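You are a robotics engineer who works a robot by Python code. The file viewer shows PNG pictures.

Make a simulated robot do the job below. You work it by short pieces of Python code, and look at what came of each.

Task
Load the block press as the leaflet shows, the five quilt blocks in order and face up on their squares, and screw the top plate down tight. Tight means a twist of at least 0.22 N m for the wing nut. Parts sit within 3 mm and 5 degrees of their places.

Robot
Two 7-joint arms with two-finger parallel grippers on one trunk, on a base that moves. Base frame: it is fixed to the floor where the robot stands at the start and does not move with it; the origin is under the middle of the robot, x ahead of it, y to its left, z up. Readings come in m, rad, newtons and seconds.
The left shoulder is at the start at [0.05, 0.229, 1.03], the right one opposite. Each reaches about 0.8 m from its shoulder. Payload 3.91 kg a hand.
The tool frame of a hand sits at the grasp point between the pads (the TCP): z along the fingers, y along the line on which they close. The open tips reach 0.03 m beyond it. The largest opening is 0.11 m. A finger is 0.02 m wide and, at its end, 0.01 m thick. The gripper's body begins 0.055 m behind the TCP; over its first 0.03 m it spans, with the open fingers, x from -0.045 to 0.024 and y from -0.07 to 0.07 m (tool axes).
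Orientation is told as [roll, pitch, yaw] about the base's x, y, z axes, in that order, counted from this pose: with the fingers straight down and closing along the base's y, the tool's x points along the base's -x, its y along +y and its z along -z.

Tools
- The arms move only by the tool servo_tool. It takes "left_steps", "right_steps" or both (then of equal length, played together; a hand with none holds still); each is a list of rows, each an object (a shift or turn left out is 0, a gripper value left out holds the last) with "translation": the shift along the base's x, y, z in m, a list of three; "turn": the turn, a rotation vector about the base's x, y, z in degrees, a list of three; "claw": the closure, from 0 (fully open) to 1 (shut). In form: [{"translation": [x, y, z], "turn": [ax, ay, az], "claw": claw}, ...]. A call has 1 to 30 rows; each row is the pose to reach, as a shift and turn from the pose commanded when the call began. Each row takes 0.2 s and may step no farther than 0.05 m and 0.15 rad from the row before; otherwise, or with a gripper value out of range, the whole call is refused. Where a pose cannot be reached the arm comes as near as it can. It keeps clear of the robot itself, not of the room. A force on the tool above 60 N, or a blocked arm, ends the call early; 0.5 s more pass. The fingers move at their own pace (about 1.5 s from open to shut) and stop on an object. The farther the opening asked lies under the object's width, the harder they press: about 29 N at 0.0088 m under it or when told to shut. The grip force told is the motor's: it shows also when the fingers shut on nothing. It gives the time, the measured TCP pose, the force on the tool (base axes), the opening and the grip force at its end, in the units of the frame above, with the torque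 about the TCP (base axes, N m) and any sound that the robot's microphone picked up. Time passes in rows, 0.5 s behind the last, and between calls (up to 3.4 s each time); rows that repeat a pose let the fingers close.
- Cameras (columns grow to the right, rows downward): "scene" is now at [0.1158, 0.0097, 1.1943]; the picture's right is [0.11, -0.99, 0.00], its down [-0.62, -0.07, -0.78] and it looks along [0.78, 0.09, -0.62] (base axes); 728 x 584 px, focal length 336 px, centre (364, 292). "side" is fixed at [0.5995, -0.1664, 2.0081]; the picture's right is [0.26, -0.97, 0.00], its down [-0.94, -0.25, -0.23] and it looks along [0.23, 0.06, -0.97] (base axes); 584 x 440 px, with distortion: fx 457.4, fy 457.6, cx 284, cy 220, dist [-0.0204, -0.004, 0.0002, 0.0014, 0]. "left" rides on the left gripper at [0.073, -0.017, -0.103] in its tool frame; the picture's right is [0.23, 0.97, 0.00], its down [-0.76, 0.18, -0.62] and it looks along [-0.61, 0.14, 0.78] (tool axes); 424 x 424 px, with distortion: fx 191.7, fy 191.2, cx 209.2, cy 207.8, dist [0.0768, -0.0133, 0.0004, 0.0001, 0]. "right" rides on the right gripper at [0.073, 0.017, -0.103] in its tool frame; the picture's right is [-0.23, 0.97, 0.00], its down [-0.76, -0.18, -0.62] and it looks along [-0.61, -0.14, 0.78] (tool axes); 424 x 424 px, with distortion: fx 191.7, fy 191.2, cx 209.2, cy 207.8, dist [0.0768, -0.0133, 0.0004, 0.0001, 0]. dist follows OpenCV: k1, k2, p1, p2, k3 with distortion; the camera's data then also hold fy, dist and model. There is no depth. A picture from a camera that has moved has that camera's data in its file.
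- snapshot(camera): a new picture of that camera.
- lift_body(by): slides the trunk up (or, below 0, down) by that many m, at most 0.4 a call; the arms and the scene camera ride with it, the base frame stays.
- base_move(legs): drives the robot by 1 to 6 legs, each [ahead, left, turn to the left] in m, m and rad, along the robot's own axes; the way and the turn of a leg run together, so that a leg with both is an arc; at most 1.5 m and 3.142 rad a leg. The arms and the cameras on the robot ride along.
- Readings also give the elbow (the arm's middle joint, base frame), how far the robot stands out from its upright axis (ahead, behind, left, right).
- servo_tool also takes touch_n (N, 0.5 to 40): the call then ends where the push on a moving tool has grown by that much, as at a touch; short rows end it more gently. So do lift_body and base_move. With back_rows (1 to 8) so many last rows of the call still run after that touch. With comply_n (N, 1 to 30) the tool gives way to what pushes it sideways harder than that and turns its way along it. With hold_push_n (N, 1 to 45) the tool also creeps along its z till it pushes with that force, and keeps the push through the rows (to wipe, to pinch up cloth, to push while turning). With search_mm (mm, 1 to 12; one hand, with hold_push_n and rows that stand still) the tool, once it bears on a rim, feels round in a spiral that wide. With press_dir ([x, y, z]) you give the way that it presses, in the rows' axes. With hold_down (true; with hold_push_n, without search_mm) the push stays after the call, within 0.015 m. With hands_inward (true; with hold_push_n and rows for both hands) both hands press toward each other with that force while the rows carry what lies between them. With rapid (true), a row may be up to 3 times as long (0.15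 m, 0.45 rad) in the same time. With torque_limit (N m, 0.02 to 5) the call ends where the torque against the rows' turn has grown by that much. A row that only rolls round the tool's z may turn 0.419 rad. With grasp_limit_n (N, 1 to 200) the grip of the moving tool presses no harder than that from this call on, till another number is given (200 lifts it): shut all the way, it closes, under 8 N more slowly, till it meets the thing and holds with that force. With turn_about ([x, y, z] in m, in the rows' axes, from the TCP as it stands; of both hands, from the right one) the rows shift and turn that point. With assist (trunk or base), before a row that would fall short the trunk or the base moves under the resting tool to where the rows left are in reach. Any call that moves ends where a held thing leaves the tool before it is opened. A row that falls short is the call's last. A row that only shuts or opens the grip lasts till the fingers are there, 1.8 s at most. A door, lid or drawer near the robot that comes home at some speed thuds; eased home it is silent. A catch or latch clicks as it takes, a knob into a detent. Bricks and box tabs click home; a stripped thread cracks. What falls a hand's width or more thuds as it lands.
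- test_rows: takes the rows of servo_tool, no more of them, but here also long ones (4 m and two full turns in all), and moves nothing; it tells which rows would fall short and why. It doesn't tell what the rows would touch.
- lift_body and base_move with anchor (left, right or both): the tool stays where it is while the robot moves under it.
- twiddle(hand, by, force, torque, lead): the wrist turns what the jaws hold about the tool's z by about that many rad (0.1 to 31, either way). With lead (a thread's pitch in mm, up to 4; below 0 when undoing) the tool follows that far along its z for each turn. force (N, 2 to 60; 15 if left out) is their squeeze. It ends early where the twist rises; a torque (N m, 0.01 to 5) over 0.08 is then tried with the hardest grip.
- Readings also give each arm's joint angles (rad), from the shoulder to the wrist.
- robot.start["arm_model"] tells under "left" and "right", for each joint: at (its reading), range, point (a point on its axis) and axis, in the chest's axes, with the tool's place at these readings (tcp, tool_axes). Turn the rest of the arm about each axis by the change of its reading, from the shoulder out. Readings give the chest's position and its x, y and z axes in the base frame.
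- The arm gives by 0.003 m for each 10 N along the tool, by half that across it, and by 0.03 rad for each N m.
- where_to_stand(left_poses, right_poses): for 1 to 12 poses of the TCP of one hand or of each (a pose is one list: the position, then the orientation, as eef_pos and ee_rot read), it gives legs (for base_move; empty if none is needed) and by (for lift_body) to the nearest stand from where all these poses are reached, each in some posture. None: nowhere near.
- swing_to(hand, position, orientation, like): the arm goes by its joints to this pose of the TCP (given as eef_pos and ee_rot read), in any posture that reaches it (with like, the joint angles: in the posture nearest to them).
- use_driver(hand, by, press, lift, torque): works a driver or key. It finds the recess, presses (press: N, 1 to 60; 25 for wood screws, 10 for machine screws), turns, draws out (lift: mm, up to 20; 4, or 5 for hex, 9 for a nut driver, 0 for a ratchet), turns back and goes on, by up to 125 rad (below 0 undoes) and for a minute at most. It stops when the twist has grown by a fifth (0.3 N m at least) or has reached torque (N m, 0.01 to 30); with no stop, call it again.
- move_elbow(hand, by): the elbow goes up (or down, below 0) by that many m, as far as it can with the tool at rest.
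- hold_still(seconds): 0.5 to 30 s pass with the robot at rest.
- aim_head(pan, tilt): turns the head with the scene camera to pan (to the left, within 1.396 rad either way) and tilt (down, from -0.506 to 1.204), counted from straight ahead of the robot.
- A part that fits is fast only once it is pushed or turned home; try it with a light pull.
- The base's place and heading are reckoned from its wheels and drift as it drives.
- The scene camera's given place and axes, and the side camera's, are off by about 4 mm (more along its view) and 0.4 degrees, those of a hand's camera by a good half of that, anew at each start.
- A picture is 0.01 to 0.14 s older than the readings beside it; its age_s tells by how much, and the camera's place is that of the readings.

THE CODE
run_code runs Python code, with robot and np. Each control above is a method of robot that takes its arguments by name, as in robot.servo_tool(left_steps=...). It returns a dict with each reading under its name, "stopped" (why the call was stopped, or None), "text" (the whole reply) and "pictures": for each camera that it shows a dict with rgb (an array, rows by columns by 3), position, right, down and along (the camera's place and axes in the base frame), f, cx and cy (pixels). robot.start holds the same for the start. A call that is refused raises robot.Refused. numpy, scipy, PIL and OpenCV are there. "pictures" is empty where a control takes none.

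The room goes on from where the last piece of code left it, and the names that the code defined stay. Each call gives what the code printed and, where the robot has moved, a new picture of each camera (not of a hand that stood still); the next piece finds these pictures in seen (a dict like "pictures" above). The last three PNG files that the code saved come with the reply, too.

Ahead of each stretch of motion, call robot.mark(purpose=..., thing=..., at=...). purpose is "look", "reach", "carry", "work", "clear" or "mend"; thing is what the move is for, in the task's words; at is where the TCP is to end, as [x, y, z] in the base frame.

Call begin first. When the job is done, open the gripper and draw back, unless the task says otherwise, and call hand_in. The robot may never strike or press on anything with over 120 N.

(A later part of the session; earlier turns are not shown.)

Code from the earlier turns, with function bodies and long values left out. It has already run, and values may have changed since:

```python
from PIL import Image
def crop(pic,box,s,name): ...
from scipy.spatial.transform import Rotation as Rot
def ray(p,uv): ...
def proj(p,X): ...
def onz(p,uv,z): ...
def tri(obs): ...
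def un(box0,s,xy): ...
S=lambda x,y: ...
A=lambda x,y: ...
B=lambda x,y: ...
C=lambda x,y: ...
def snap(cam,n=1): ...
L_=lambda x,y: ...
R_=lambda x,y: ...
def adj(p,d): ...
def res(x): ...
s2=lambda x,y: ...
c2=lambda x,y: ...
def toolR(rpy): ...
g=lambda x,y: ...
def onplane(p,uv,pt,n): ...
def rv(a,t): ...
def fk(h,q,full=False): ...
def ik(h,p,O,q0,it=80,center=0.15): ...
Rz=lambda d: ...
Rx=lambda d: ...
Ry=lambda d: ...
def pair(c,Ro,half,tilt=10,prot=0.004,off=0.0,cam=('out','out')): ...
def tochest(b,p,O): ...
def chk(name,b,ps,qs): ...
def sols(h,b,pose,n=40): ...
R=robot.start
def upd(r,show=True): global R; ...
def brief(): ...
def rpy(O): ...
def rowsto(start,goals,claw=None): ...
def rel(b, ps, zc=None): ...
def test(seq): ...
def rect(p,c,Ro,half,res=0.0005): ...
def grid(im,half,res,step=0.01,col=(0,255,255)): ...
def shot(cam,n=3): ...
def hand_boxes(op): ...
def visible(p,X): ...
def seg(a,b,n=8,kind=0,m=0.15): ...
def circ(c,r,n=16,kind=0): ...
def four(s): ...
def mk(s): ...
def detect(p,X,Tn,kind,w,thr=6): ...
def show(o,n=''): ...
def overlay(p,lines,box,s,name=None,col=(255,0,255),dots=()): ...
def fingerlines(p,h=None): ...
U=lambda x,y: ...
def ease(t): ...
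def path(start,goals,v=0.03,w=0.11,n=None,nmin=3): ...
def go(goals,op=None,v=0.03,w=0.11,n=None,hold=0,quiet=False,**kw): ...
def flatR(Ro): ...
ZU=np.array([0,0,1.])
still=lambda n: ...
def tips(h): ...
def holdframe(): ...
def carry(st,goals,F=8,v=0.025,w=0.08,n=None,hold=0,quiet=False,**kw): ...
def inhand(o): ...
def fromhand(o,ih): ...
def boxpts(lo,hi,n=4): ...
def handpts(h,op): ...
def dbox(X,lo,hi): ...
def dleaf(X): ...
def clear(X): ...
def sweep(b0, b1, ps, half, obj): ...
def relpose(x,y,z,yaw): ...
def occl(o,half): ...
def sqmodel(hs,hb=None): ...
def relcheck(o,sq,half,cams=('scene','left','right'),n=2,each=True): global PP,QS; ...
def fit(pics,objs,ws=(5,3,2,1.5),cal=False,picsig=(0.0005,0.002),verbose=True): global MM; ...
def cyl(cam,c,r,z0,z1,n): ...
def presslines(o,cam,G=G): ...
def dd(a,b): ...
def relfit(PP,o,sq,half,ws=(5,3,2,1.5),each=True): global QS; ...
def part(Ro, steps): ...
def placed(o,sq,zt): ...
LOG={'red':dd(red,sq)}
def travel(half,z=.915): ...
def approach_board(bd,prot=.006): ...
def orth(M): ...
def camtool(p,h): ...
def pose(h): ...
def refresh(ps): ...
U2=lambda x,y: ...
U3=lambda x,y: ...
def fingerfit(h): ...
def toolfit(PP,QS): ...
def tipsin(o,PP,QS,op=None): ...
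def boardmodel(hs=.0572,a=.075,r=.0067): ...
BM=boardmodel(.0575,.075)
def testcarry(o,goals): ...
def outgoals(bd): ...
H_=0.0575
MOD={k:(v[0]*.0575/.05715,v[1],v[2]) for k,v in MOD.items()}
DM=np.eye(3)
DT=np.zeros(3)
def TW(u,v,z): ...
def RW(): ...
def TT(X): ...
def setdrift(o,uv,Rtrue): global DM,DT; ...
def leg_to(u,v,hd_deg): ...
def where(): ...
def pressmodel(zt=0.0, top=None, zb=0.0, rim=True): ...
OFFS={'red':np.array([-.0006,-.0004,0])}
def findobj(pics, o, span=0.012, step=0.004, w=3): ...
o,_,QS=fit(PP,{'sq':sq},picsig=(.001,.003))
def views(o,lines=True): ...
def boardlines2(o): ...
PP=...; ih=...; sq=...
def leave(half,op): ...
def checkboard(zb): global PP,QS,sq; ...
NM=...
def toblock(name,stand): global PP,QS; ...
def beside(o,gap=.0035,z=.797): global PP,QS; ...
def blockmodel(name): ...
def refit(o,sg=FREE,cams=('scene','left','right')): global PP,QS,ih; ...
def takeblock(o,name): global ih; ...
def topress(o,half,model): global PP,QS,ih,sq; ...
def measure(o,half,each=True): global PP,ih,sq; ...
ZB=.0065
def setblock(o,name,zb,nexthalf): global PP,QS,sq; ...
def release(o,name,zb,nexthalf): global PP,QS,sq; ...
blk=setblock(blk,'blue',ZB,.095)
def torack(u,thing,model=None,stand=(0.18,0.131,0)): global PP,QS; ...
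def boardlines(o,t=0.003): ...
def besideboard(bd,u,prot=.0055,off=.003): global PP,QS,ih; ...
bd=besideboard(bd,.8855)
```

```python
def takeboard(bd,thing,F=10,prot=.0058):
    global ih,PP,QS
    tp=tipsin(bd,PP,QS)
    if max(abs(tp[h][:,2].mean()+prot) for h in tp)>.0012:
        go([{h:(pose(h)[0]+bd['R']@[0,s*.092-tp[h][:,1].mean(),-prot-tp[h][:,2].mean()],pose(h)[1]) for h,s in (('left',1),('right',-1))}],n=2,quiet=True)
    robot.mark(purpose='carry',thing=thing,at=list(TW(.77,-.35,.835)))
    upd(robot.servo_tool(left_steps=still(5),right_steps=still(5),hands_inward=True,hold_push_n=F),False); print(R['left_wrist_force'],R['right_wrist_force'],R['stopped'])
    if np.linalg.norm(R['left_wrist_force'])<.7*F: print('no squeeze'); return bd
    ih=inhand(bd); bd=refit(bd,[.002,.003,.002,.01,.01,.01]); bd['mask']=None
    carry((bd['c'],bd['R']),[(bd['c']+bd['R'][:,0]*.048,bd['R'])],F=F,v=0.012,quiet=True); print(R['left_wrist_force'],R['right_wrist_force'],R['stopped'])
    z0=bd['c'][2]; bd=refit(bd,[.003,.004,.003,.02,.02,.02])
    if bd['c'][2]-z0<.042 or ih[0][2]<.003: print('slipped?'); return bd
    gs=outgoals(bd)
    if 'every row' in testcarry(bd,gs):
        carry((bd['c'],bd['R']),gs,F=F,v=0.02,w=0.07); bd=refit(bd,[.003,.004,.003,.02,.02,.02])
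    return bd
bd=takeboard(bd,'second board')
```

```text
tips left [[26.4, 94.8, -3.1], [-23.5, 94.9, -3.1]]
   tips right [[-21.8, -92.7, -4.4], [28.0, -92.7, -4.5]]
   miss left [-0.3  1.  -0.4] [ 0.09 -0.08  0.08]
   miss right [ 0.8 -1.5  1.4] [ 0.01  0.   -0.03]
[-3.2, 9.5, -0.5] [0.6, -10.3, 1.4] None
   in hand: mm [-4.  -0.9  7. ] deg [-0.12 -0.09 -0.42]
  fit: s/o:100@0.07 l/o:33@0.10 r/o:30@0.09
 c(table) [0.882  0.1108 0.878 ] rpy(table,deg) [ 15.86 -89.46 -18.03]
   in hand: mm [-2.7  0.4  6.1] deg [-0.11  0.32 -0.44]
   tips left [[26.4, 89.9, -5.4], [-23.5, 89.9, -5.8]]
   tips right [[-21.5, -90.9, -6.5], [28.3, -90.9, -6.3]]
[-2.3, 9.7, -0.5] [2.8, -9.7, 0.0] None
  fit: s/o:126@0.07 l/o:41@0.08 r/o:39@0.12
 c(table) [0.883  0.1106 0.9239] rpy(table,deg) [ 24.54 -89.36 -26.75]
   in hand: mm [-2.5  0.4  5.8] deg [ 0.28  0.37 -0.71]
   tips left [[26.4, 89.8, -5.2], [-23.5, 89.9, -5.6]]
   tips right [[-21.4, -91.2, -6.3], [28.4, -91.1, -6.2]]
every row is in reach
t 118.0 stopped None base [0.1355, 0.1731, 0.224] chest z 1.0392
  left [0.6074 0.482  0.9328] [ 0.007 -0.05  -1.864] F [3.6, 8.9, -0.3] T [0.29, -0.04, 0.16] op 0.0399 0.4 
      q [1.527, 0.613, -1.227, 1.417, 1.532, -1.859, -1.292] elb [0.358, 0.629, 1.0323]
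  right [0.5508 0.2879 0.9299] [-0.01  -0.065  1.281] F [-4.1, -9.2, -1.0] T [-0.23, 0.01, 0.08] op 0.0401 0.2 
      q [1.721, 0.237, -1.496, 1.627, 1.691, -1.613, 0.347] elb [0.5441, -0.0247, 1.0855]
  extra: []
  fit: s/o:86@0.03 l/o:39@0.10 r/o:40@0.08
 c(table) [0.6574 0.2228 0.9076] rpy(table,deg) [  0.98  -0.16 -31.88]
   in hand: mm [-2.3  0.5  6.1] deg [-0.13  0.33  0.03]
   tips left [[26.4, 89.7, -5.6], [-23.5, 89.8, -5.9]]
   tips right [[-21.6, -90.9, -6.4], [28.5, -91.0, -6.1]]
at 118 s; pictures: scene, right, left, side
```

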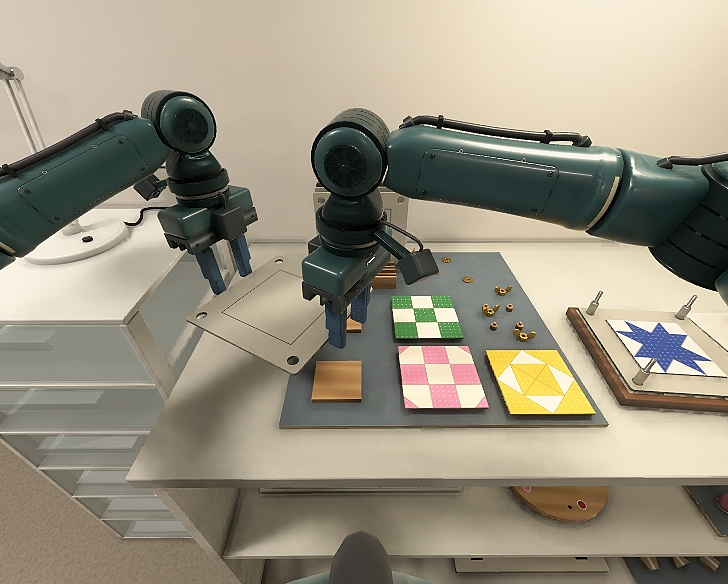

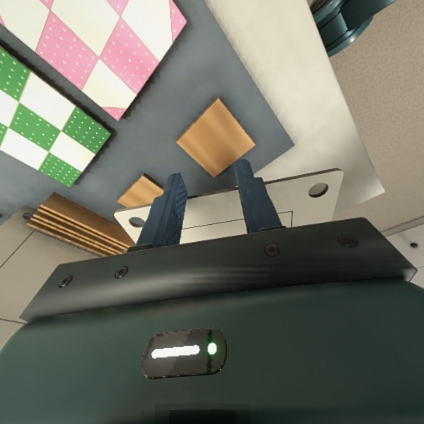

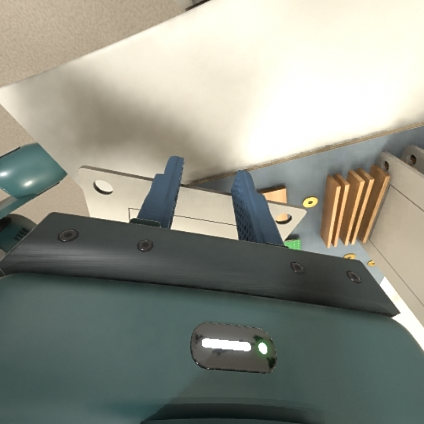

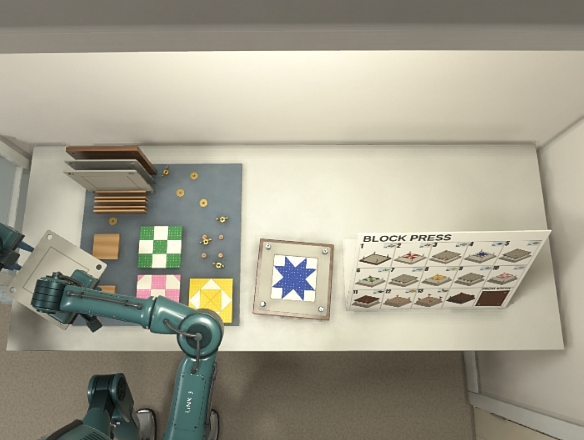

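```python
def threadboard(bd,model,F=10,t=.003):
    bd=topress(bd,.09,model)
    carry((bd['c'],bd['R']),[(sq['c']+ZU*(.085+t),sq['R']),(sq['c']+ZU*(.062+t),sq['R'])],F=F,v=0.02,w=0.06,quiet=True); print(R['stopped'])
    bd=measure(bd,.09); d,a=dd(bd,sq)
    if np.abs(d[:2]).max()>6 or np.abs(a).max()>2: print('check'); return bd
    carry((bd['c'],bd['R']),[(sq['c']+ZU*(.059+t),sq['R']),(sq['c']+ZU*(.035+t),sq['R'])],F=F,v=0.007,quiet=True); print(R['stopped'],R['left_wrist_force'],R['right_wrist_force'])
    bd=measure(bd,.09); return bd
bd=threadboard(bd,pressmodel(.009,'blue',ZB))
```

```text
None [8.4, 5.5, -0.6] [-8.8, -6.3, -1.1]
  fit: s/o:86@0.05 l/o:39@0.13 r/o:36@0.11
 c(table) [ 0.6044 -0.3415  0.9066] rpy(table,deg) [  0.82  -0.11 -63.99]
   in hand: mm [-2.3  0.8  6.1] deg [-0.57  0.31 -0.16]
   tips left [[26.5, 89.6, -5.8], [-23.4, 89.7, -6.0]]
   tips right [[-21.7, -90.7, -6.5], [28.4, -90.8, -6.1]]
   coarse [(90, 0, 4), (59, -4, 4), (56, 8, -8)]
  fit: s/sq:27@0.12 l/sq:67@0.17 r/sq:4@0.04
press c(table) [ 0.6524 -0.3544  0.7987] rpy(table,deg) [  0.     0.   -97.71]
   drift [-5.4 13.5  0. ] -2.41
stand (true table frame) [ 0.1605 -0.1695] -31.9
None
  fit: s/o:49@0.08 s/sq:42@0.12 l/o:38@0.13 l/sq:21@0.10 r/o:35@0.12 r/sq:27@0.11
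held c(table) [ 0.6535 -0.3523  0.8644] rpy(table,deg) [ -0.38  -0.05 -97.77]
press c(table) [ 0.6521 -0.3547  0.798 ] rpy(table,deg) [ -0.     0.02 -96.98]
  held in press frame [-2.6  1.1 66.4] [-0.37 -0.07 -0.79]
     scene [-2.5  1.1 66.4] [-0.39 -0.1  -0.89] cam shift [ 0.5 -0.4 -1.4]
     left [-2.5  1.1 66.4] [-0.39 -0.06 -0.68] cam shift [-0.1 -0.  -0.2]
     right [-2.8  1.  66.4] [-0.36 -0.07 -0.38] cam shift [-0.   0.1  0.8]
   in hand: mm [-2.4  0.7  6.5] deg [-0.51  0.28 -0.7 ]
None [10.9, 1.7, 0.3] [-10.4, -2.1, -0.2]
  fit: s/o:52@0.15 s/sq:28@0.15 l/o:37@0.09 l/sq:20@0.18 r/o:38@0.10 r/sq:18@0.16
held c(table) [ 0.6506 -0.3547  0.836 ] rpy(table,deg) [  0.46   0.07 -97.14]
press c(table) [ 0.6512 -0.3547  0.798 ] rpy(table,deg) [  0.     0.01 -97.01]
  held in press frame [ 0.1 -0.6 38. ] [ 0.45  0.07 -0.13]
     scene [-0.2 -1.1 38. ] [ 0.47  0.09 -0.05] cam shift [-0.5 -0.2 -0.9]
     left [ 0.1 -0.4 38. ] [ 0.44  0.07 -0.12] cam shift [ 1.1 -0.5  0. ]
     right [ 0.1 -0.7 38. ] [ 0.47  0.07 -0.05] cam shift [-0.9  0.5  0.2]
   in hand: mm [-2.4  0.8  6.2] deg [-0.31  0.29 -1.03]
at 128 s; pictures: scene, right, left, side
```

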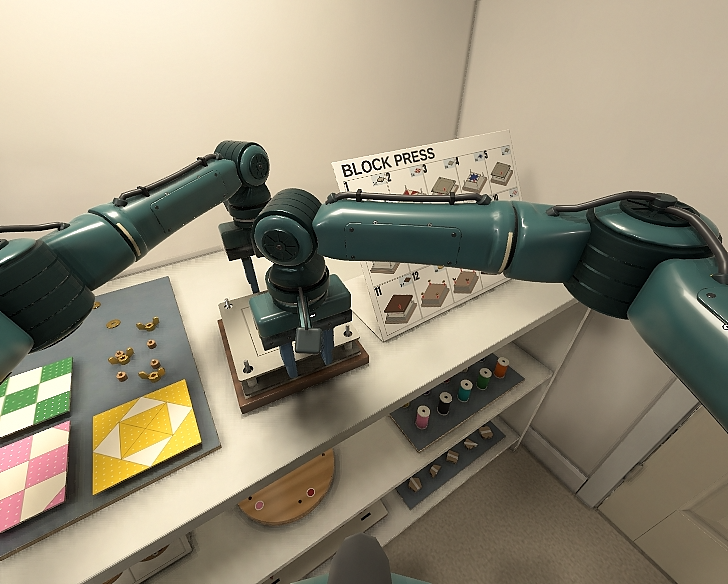

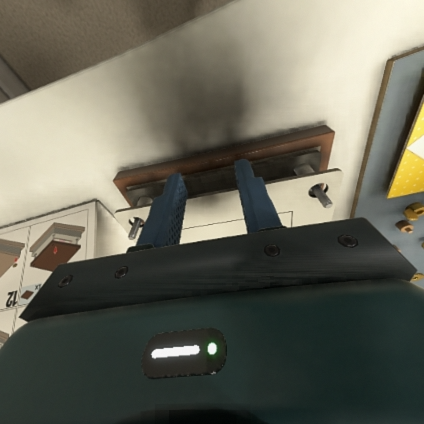

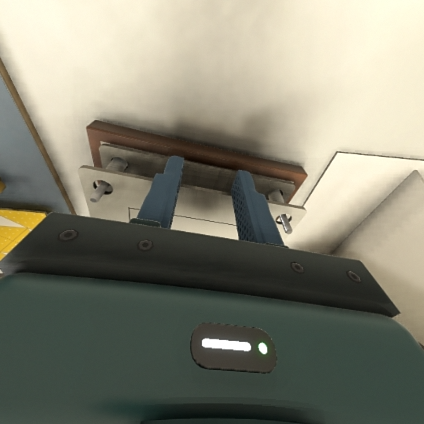

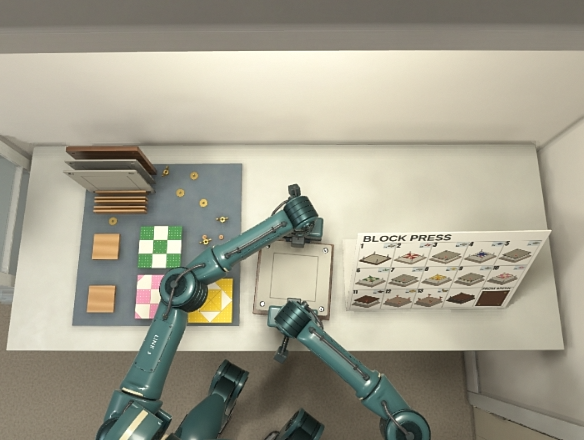

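```python
_pm=pressmodel
def pressmodel(zt=0.0,top=None,zb=0.0):
    f=_pm(zt,top,zb)
    def m(cam):
        X,Tn,kd=f(cam); s=[]
        for k in range(4):
            d=Rz(90*k)@np.array([1.,0,0]); e=cam@d
            if e<.097 and .0997-(.0997-e)*(zb+.001)/cam[2]>.0925: s+=[(Rz(90*k)@x,Rz(90*k)@t,k_) for x,t,k_ in seg((.0997,-.0997,-.001),(.0997,.0997,-.001),20,m=.03)]
        if s: a,b,c=mk(s); X,Tn,kd=np.r_[X,a],np.r_[Tn,b],np.r_[kd,c]
        return X,Tn,kd
    return m
def setboard(bd,thing,zlow,zseat,nexthalf,F=10):
    global sq
    ztop=max(zlow+.003+ih[0][2],zseat+.001)
    carry((bd['c'],bd['R']),[(sq['c']+ZU*.036,sq['R']),(sq['c']+ZU*ztop,sq['R'])],F=F,v=0.005,quiet=True); print(R['stopped'],R['left_wrist_force'],R['right_wrist_force'])
    bd=measure(bd,.09,each=False); d,a=dd(bd,sq); tipsin(sq,PP,QS)
    if abs(d[2]/1000-ztop)>.002 or np.abs(a).max()>1.2: print('not released'); return bd
    robot.mark(purpose='clear',thing=thing,at=list(travel(nexthalf)['left'][0]))
    go(part(sq['R'],[(.008,0)]),n=4,quiet=True); leave(nexthalf,None)
    LOG[thing]=checkboard(zseat); crop(PP[0],(190,270,390,430),6,'a.png'); return bd
bd=setboard(bd,'second board',.006,.012,.062)
```

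```text
None [9.1, 0.9, -1.0] [-8.2, -1.0, 0.2]
  fit: s/o:43@0.10 s/sq:37@0.10 l/o:32@0.17 l/sq:14@0.17 r/o:30@0.16 r/sq:11@0.14
held c(table) [ 0.6507 -0.3546  0.8134] rpy(table,deg) [  0.11  -0.31 -97.06]
press c(table) [ 0.6509 -0.3543  0.798 ] rpy(table,deg) [  0.    -0.01 -97.08]
  held in press frame [ 0.3 -0.2 15.4] [ 0.11 -0.3   0.02]
   in hand: mm [-2.4  0.8  6.1] deg [-0.51  0.17 -1.01]
   tips left [[26.6, 89.8, 10.2], [-23.3, 89.7, 9.7]]
   tips right [[-21.1, -91.2, 8.7], [28.9, -91.0, 9.1]]
   miss left [-1.6 -1.6 -0.4] [ 0.13  0.79 -0.25]
   miss right [ 4.7 -2.3  2.2] [-0.06 -0.76 -0.18]
   miss left [-2.4  0.3 -0.5] [ 0.   -0.2   0.25]
   miss right [ 0.1  0.3 -0.2] [0.02 0.15 0.1 ]
None
  fit: s/o:75@0.05 s/sq:89@0.12 l/o:75@0.04 l/sq:84@0.14 r/o:43@0.05 r/sq:58@0.13
  board on press [ 0.5  0.  12.8] [-0.11 -0.    0.06]
 c(table) [ 0.6513 -0.3542  0.798 ] rpy(table,deg) [  0.07   0.03 -97.07]
at 134 s; pictures: scene, right, left, side, a.png
```

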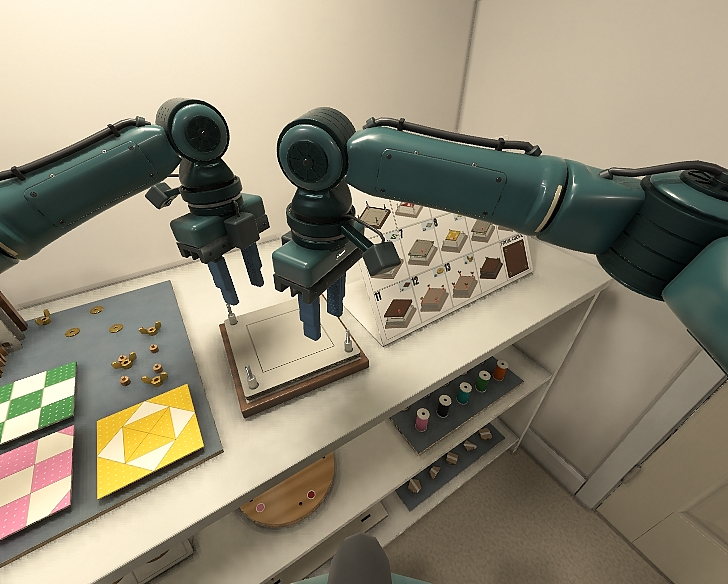

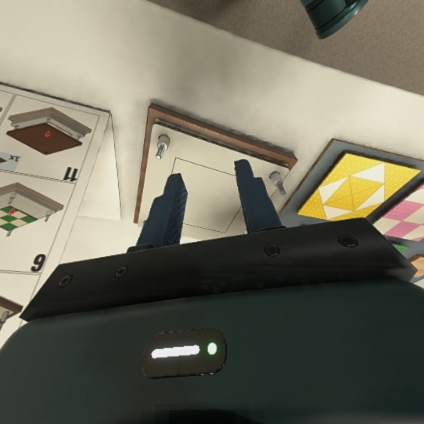

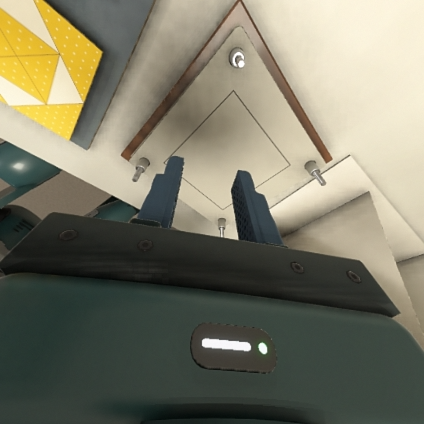

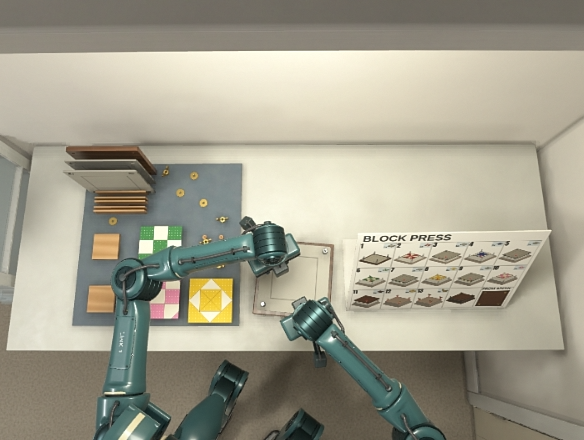

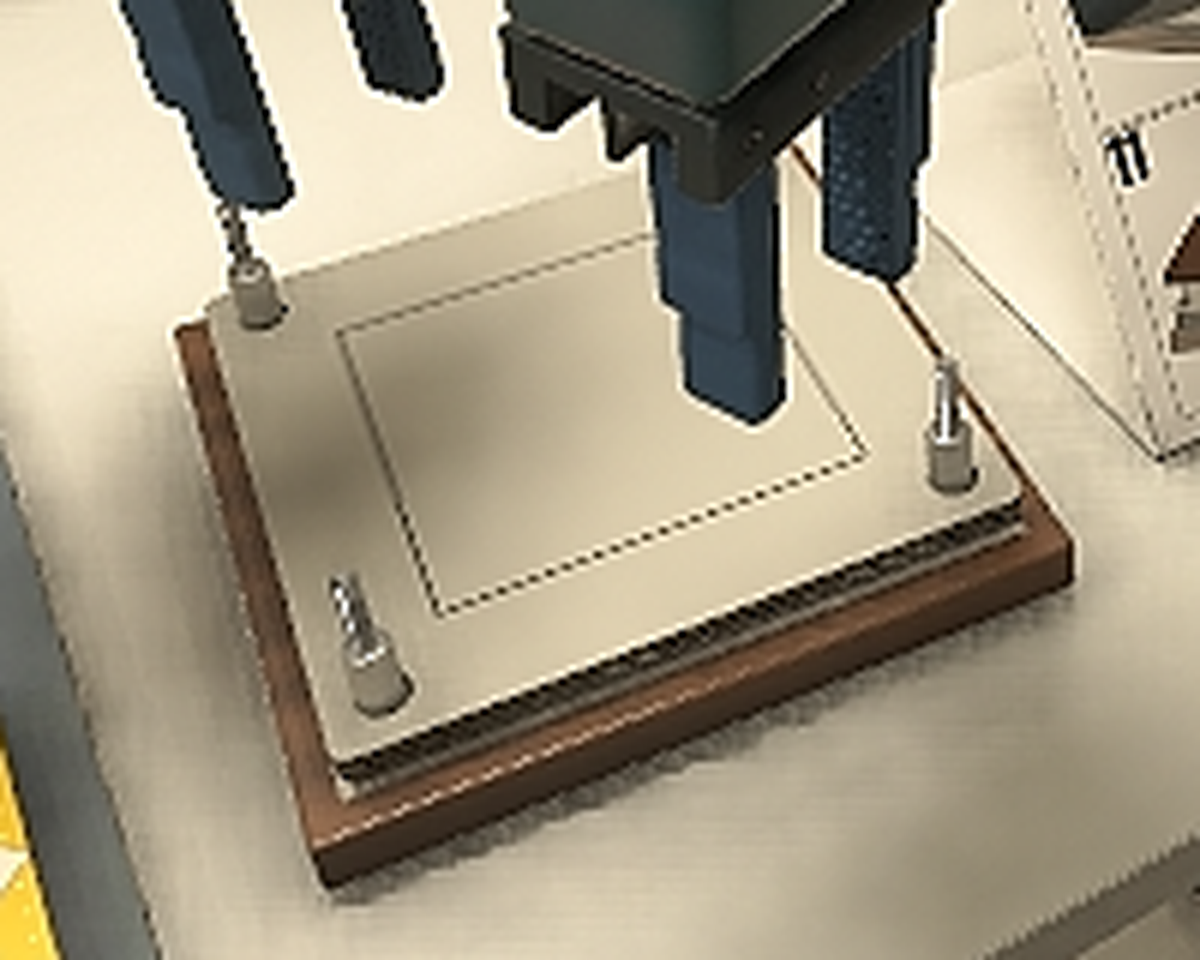

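```python
print(R['left_joint angles'],R['left_elbow'],R['right_joint angles'],R['right_elbow'])
robot.mark(purpose='reach',thing=NM['green'],at=list(TW(.755,.086,.822)))
upd(robot.move_elbow(hand='left',by=0.07),False); print(R['left_joint angles'],R['left_elbow'])
blk=toblock('green',(0.18,-0.01,0))
blk=beside(blk)
```

```text
[1.539, 0.607, -1.272, 1.468, 1.58, -1.826, -1.222] [0.6135, 0.1463, 1.0474] [1.674, 0.124, -1.447, 1.473, 1.641, -1.651, 0.311] [0.442, -0.4693, 1.0813]
[1.55, 0.611, -1.295, 1.47, 1.59, -1.808, -1.222] [0.6119, 0.1453, 1.0556]
None
   coarse [(105, -4, -4), (87, -4, 0), (85, -8, -4)]
  fit: s/o:45@0.12 l/o:31@0.06 r/o:53@0.07
green c(table) [ 0.7496 -0.0015  0.7954] rpy(table,deg) [ 0.    0.   -2.53]
   drift [-8.2  9.1  0. ] -2.33
stand (true table frame) [ 0.1813 -0.0022] -0.9
t 141.2 stopped None base [0.1689, 0.0475, 0.21] chest z 1.0551
  left [0.7064 0.2649 0.8212] [ 0.004 -0.062 -1.35 ] F [0.0, 0.5, 0.5] T [0.02, -0.05, 0.02] op 0.04 0.0 
      q [1.382, 0.349, -1.382, 1.155, 1.401, -1.564, -0.773] elb [0.4383, 0.4222, 1.0023]
  right [0.7411 0.1241 0.8218] [-0.002 -0.071  1.792] F [-1.3, -0.4, 0.2] T [0.01, -0.01, 0.0] op 0.0401 0.0 
      q [1.461, 0.157, -1.522, 0.986, 1.511, -1.487, -0.759] elb [0.5758, -0.1339, 1.0221]
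  extra: []
   miss left [-1.2  0.1  0.7] [ 0.3  -0.2   0.03]
   miss right [ 0.5  0.3 -0.3] [-0.07 -0.04  0.08]
  fit: s/o:58@0.10 l/o:17@0.12 r/o:12@0.05
 c(table) [ 0.7488 -0.0018  0.7964] rpy(table,deg) [ 0.02  0.02 -2.79]
   tips left [[24.0, 61.7, -4.4], [-26.0, 61.5, -4.5]]
   tips right [[-22.4, -60.6, -6.0], [27.7, -60.4, -5.9]]
at 141 s; pictures: scene, right, left, side
```

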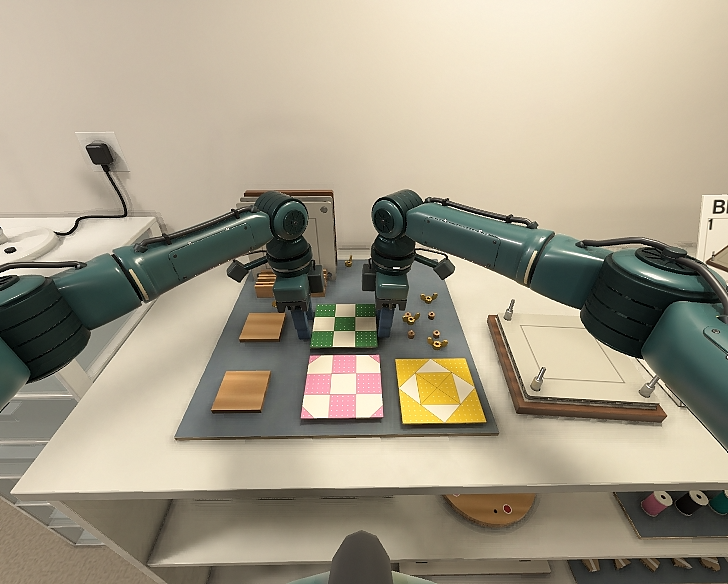

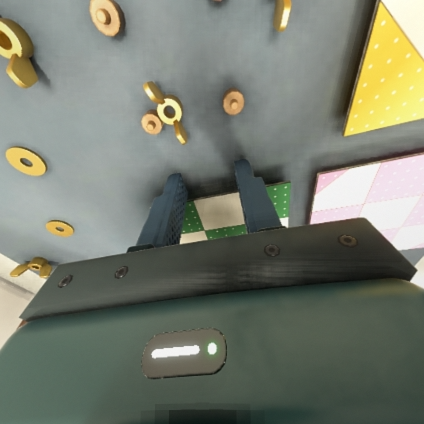

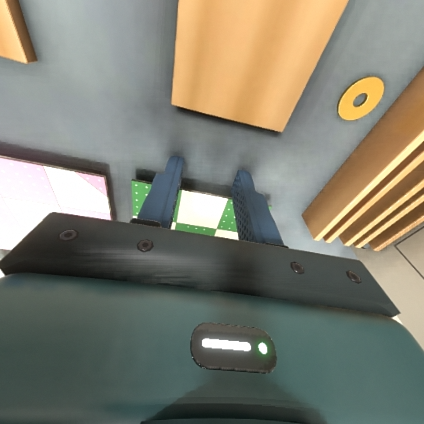

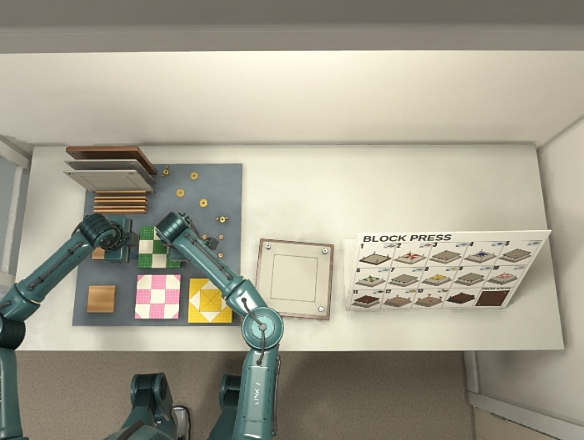

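```python
NUTPICS=dict(PP=PP,QS=QS,DM=DM.copy(),DT=DT.copy())
crop(PP[2],(0,0,300,290),4.5,'c.png')
blk=takeblock(blk,'green')
ZB=.0125
if ih[0][2]>.003 and abs(blk['c'][2]-.905)<.005:
    blk=topress(blk,H_,pressmodel(ZB,'square',ZB))
    carry((blk['c'],blk['R']),[(sq['c']+ZU*.078,sq['R']),(sq['c']+ZU*(ZB+.02),sq['R'])],v=0.02,w=0.06)
    blk=measure(blk,H_); tipsin(sq,PP,QS)
```

```text
in hand: mm [-0.5 -0.5  5.2] deg [-0.44  0.12 -1.01]
[-3.1, 7.2, 1.6] [2.9, -8.3, 0.2] None
  fit: s/o:86@0.10 l/o:26@0.09 r/o:21@0.13
 c(table) [ 0.7489 -0.0019  0.7961] rpy(table,deg) [ 0.29  0.1  -2.9 ]
   in hand: mm [-0.3  0.3  4.7] deg [-0.33  0.12 -1.64]
   tips left [[23.8, 58.2, -4.5], [-26.2, 57.9, -4.7]]
   tips right [[-22.4, -58.8, -5.3], [27.7, -58.6, -5.2]]
t 145.7 stopped None base [0.1689, 0.0475, 0.21] chest z 1.0551
  left [0.6329 0.3211 0.9296] [ 0.    -0.061 -1.872] F [1.5, 8.6, -0.1] T [0.18, -0.09, -0.15] op 0.0402 0.1 
      q [1.494, 0.625, -1.251, 1.511, 1.548, -1.819, -1.199] elb [0.3932, 0.4952, 1.0404]
  right [0.5955 0.1916 0.9297] [-0.005 -0.057  1.264] F [-2.4, -8.6, 0.1] T [-0.15, 0.06, 0.06] op 0.0397 0.2 
      q [1.6, 0.091, -1.405, 1.457, 1.557, -1.691, 0.309] elb [0.572, -0.1143, 1.0693]
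  extra: []
  fit: s/o:33@0.11 l/o:27@0.16 r/o:21@0.20
 c(table) [0.6592 0.0866 0.9046] rpy(table,deg) [ -0.57  -0.7  -32.93]
   in hand: mm [-0.6  0.6  5. ] deg [-0.7  -0.49 -1.7 ]
   tips left [[23.9, 58.3, -4.7], [-26.2, 57.8, -4.2]]
   tips right [[-22.2, -58.8, -5.6], [27.5, -58.7, -5.9]]
None [6.1, 6.2, 0.3] [-5.7, -6.6, 0.2]
  fit: s/o:31@0.07 l/o:26@0.13 r/o:21@0.12
 c(table) [ 0.6056 -0.3515  0.905 ] rpy(table,deg) [ -0.85  -0.55 -65.23]
   in hand: mm [-0.8  0.5  5.1] deg [-0.96 -0.5  -1.53]
   tips left [[23.9, 58.5, -4.6], [-26.3, 58.0, -4.0]]
   tips right [[-22.1, -58.8, -5.7], [27.6, -58.6, -6.0]]
   coarse [(184, 0, 0), (175, 4, 0), (135, 0, -8)]
  fit: s/sq:106@0.16 l/sq:113@0.14 r/sq:44@0.10
press c(table) [ 0.6487 -0.3591  0.7986] rpy(table,deg) [  0.     0.   -97.78]
   drift [-7.5  8.9  0. ] -2.48
stand (true table frame) [ 0.1628 -0.1739] -33.1
t 156.6 stopped None base [0.1896, -0.1251, -0.356] chest z 1.0557
  left [ 0.7869 -0.1645  0.8566] [-0.013 -0.05  -3.004] F [6.0, 1.8, -0.4] T [-0.05, -0.14, -0.11] op 0.0402 0.8 
      q [1.426, 0.436, -1.325, 1.127, 1.414, -1.71, -1.983] elb [0.6236, 0.0773, 1.0172]
  right [ 0.6511 -0.1865  0.8555] [ 0.005 -0.068  0.134] F [-6.8, -1.1, -0.9] T [-0.02, 0.13, 0.02] op 0.0397 0.2 
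      q [1.478, -0.063, -1.485, 1.286, 1.408, -1.583, 0.852] elb [0.4571, -0.4281, 1.0282]
  extra: []
  fit: s/o:14@0.07 s/sq:92@0.09 l/o:23@0.11 l/sq:63@0.12 r/o:19@0.20 r/sq:51@0.13
held c(table) [ 0.6489 -0.3561  0.8319] rpy(table,deg) [  1.07  -1.2  -97.81]
press c(table) [ 0.6486 -0.3587  0.7974] rpy(table,deg) [ -0.01  -0.05 -97.73]
  held in press frame [-2.6 -0.1 34.6] [ 1.08 -1.15 -0.09]
     scene [-2.7 -0.2 34.6] [ 1.09 -1.15  0.07] cam shift [-0.8  0.1 -0.4]
     left [-2.5 -0.6 34.4] [ 1.06 -1.13  0.03] cam shift [ 0.2  0.3 -0.3]
     right [-2.6  0.4 34.4] [ 1.11 -1.15 -0.23] cam shift [-0.1 -0.4  0.8]
   in hand: mm [-0.9  1.   6.6] deg [-0.51 -1.74 -1.5 ]
   tips left [[21.2, 56.9, 28.8], [-29.0, 56.5, 29.5]]
   tips right [[-24.8, -58.1, 27.4], [24.9, -57.9, 27.0]]
at 157 s; pictures: scene, right, left, side, c.png
```

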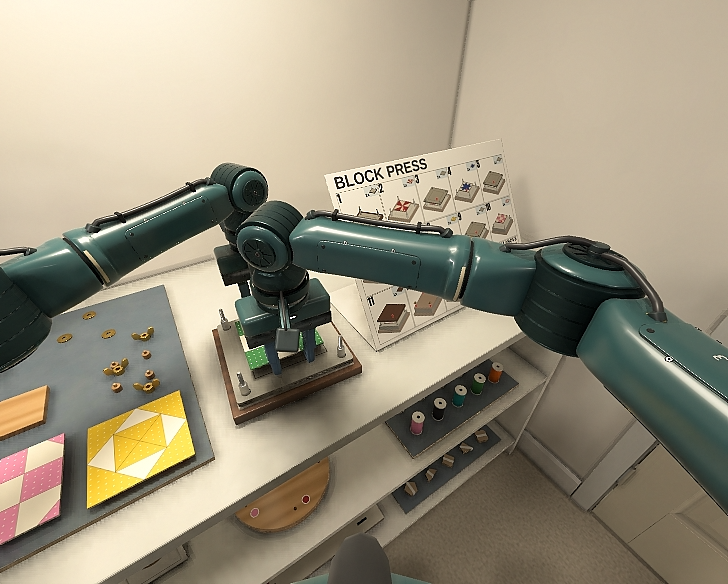

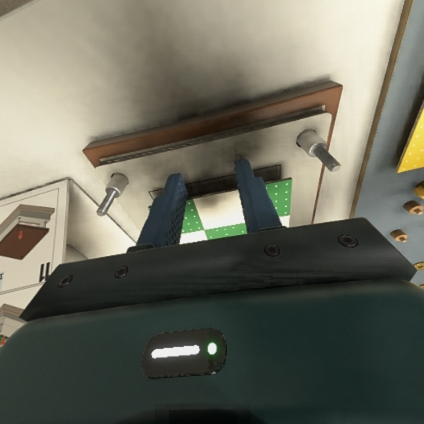

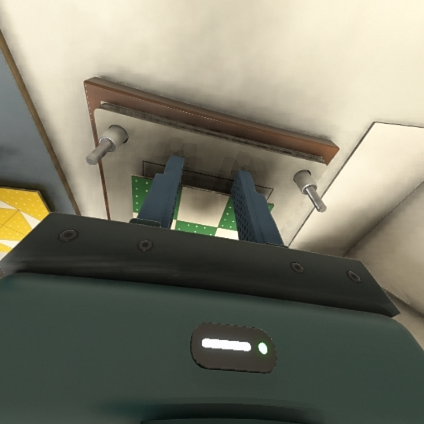

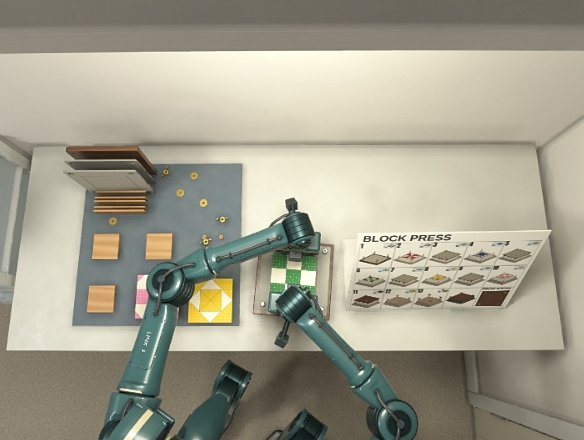

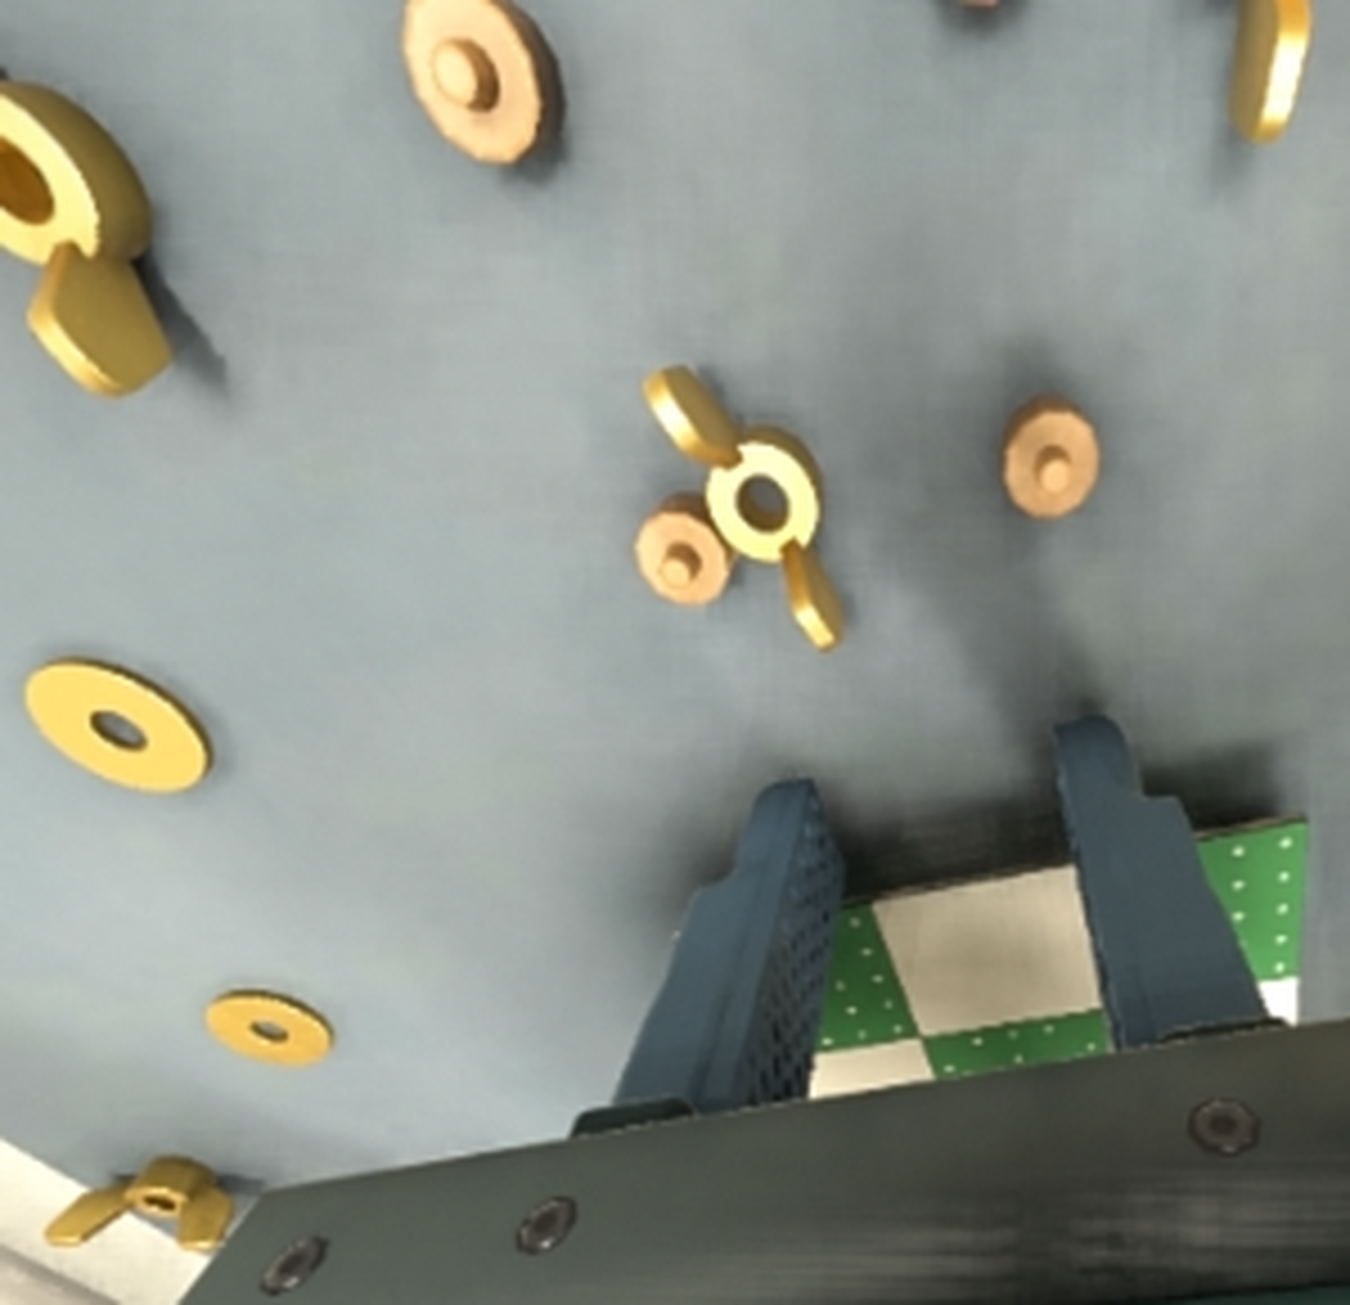

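```python
def setblock(o,name,zb,nexthalf):
    global sq,PP,QS
    tp=tipsin(sq,PP,QS); d,a=dd(o,sq); allt=np.concatenate(list(tp.values()))
    cur=np.array([d[0]/1000,(allt[:,1].mean()*2+d[1]/1000)/3,allt[:,2].mean()])
    roll=np.degrees((tp['left'][:,2].mean()-tp['right'][:,2].mean())/.115)
    tgt=np.array([.0002,0,zb+.0035]); mv=sq['R']@(tgt-cur); print('move',(tgt-cur)*1000,roll)
    c0=sq['c']+sq['R']@cur; R0=sq['R']@Rz(a[2])@Rx(roll)
    carry((c0,R0),[(c0+mv+ZU*.004,sq['R']),(c0+mv,sq['R'])],v=0.004,quiet=True); print(R['left_wrist_force'],R['right_wrist_force'],R['stopped'])
    o=measure(o,H_,each=False); tipsin(sq,PP,QS)
    d,a=dd(o,sq)
    if np.abs(d[:2]).max()>1.6 or abs(a[2])>1.5: print('not released'); return o
    return release(o,name,zb,nexthalf)
blk=setblock(blk,'green',ZB,.095)
```

```text
tips left [[21.2, 56.9, 28.8], [-29.0, 56.5, 29.5]]
   tips right [[-24.8, -58.1, 27.4], [24.9, -57.9, 27.0]]
move [  2.8      0.4738 -12.1882] 0.9630264809034194
[8.3, 1.7, 0.1] [-8.9, -1.5, 1.4] None
  fit: s/o:12@0.14 s/sq:100@0.12 l/o:21@0.15 l/sq:49@0.14 r/o:22@0.16 r/sq:50@0.16
held c(table) [ 0.6485 -0.3584  0.8204] rpy(table,deg) [  0.35  -1.64 -97.71]
press c(table) [ 0.6484 -0.3589  0.7978] rpy(table,deg) [ -0.    -0.   -97.73]
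  held in press frame [-0.5  0.  22.6] [ 0.35 -1.64  0.02]
   in hand: mm [-0.9  1.   6.3] deg [-0.17 -2.11 -3.89]
   tips left [[23.3, 56.8, 16.1], [-26.9, 56.4, 16.6]]
   tips right [[-22.3, -58.1, 16.2], [27.4, -57.7, 16.0]]
   miss left [-3.4 -2.2 -1.2] [-0.15  0.74 -0.12]
   miss right [2.5 2.7 0.9] [-0.05 -0.41  0.05]
   miss left [0.7 0.9 1.8] [ 0.35  0.07 -0.11]
   miss right [-0.1 -1.8 -0.7] [-0.08 -0.05 -0.22]
None
  fit: s/o:60@0.13 s/sq:67@0.08 l/o:48@0.11 l/sq:64@0.15 r/o:41@0.14 r/sq:37@0.18
  placed [ 0.7 -0.3 15.9] [-0.    0.04  0.23]
 c(table) [ 0.6482 -0.3591  0.7978] rpy(table,deg) [ -0.01  -0.02 -97.77]
at 163 s; pictures: scene, right, left, side, a.png
```

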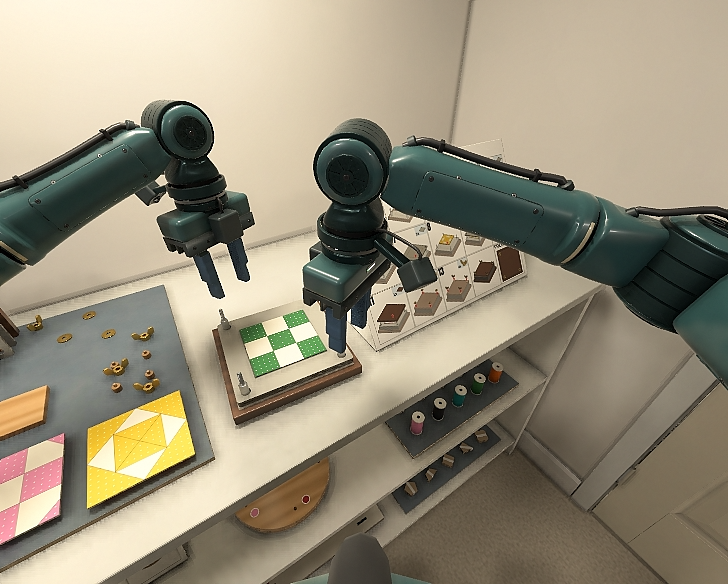

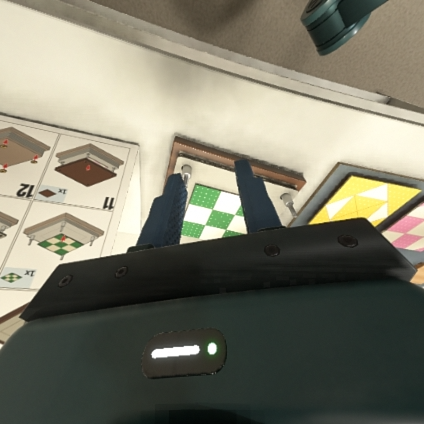

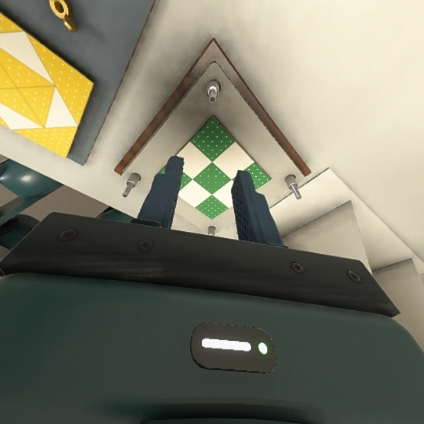

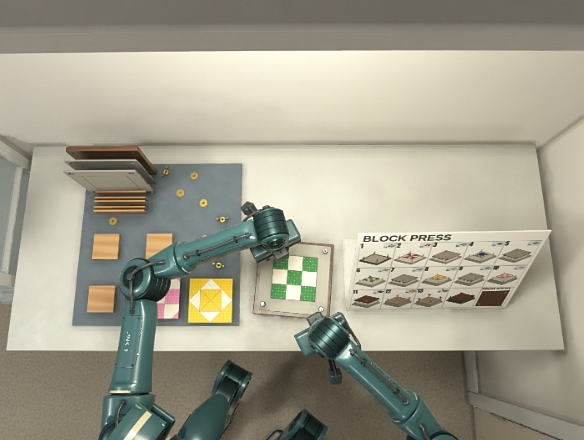

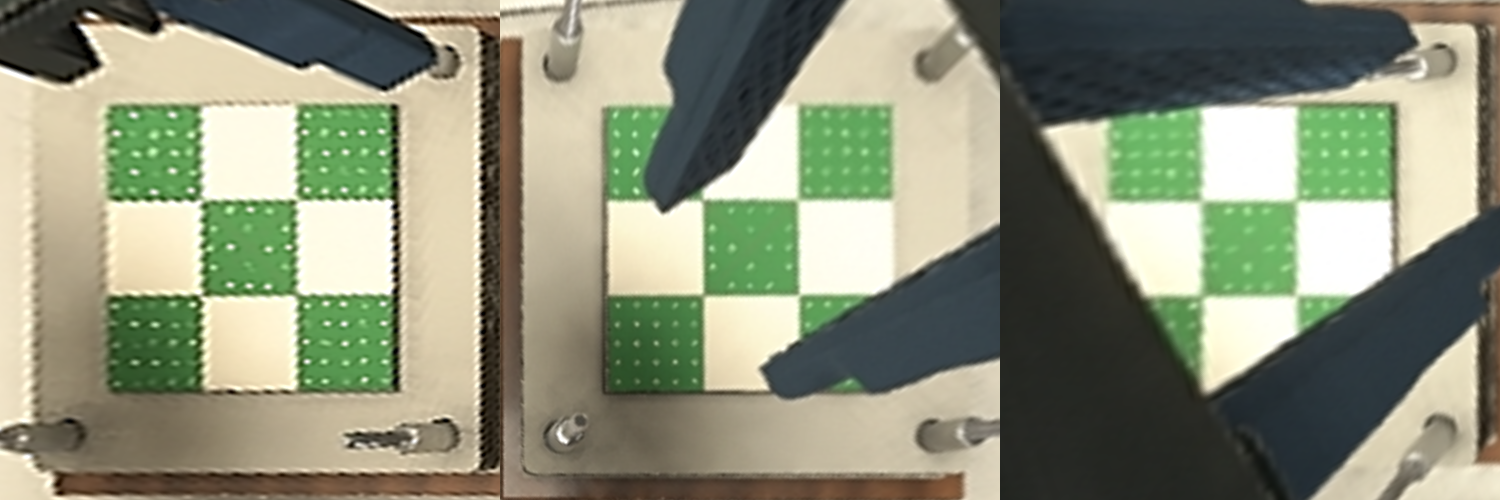

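```python
bd=torack(.913,'third board')
print(TT(R['left_elbow']),TT(R['right_elbow']))
```

```text
None
t 170.2 stopped None base [0.1374, 0.1798, 0.218] chest z 1.0518
  left [0.7347 0.4253 0.9207] [ 1.358 -0.017 -1.421] F [-0.7, -0.4, -0.4] T [-0.05, -0.02, 0.02] op 0.0401 0.0 
      q [1.073, 0.572, -1.218, 1.749, -0.075, -1.059, -0.264] elb [0.3408, 0.6099, 0.9278]
  right [0.7844 0.2091 0.9214] [-1.362 -0.016  1.864] F [0.9, -0.1, 0.3] T [-0.03, -0.03, 0.0] op 0.0402 0.1 
      q [1.515, 0.574, -1.789, 1.728, 0.023, -1.058, 0.176] elb [0.5329, -0.124, 1.031]
  extra: []
   miss left [-1.1 -0.6  1.2] [-0.04  0.14 -0.27]
   miss right [-0.5 -0.5 -0.7] [0.25 0.19 0.09]
   coarse [(156, 0, -4), (119, -4, -4), (101, 0, -8)]
  fit: s/o:101@0.06 l/o:34@0.06 r/o:36@0.05
[0.9111 0.1285 0.8766] [-0.44  0.01 -0.13]
[0.4719 0.5097 0.9278] [ 0.498  -0.2484  1.031 ]
at 170 s; pictures: scene, right, left, side, a.png, b.png
```

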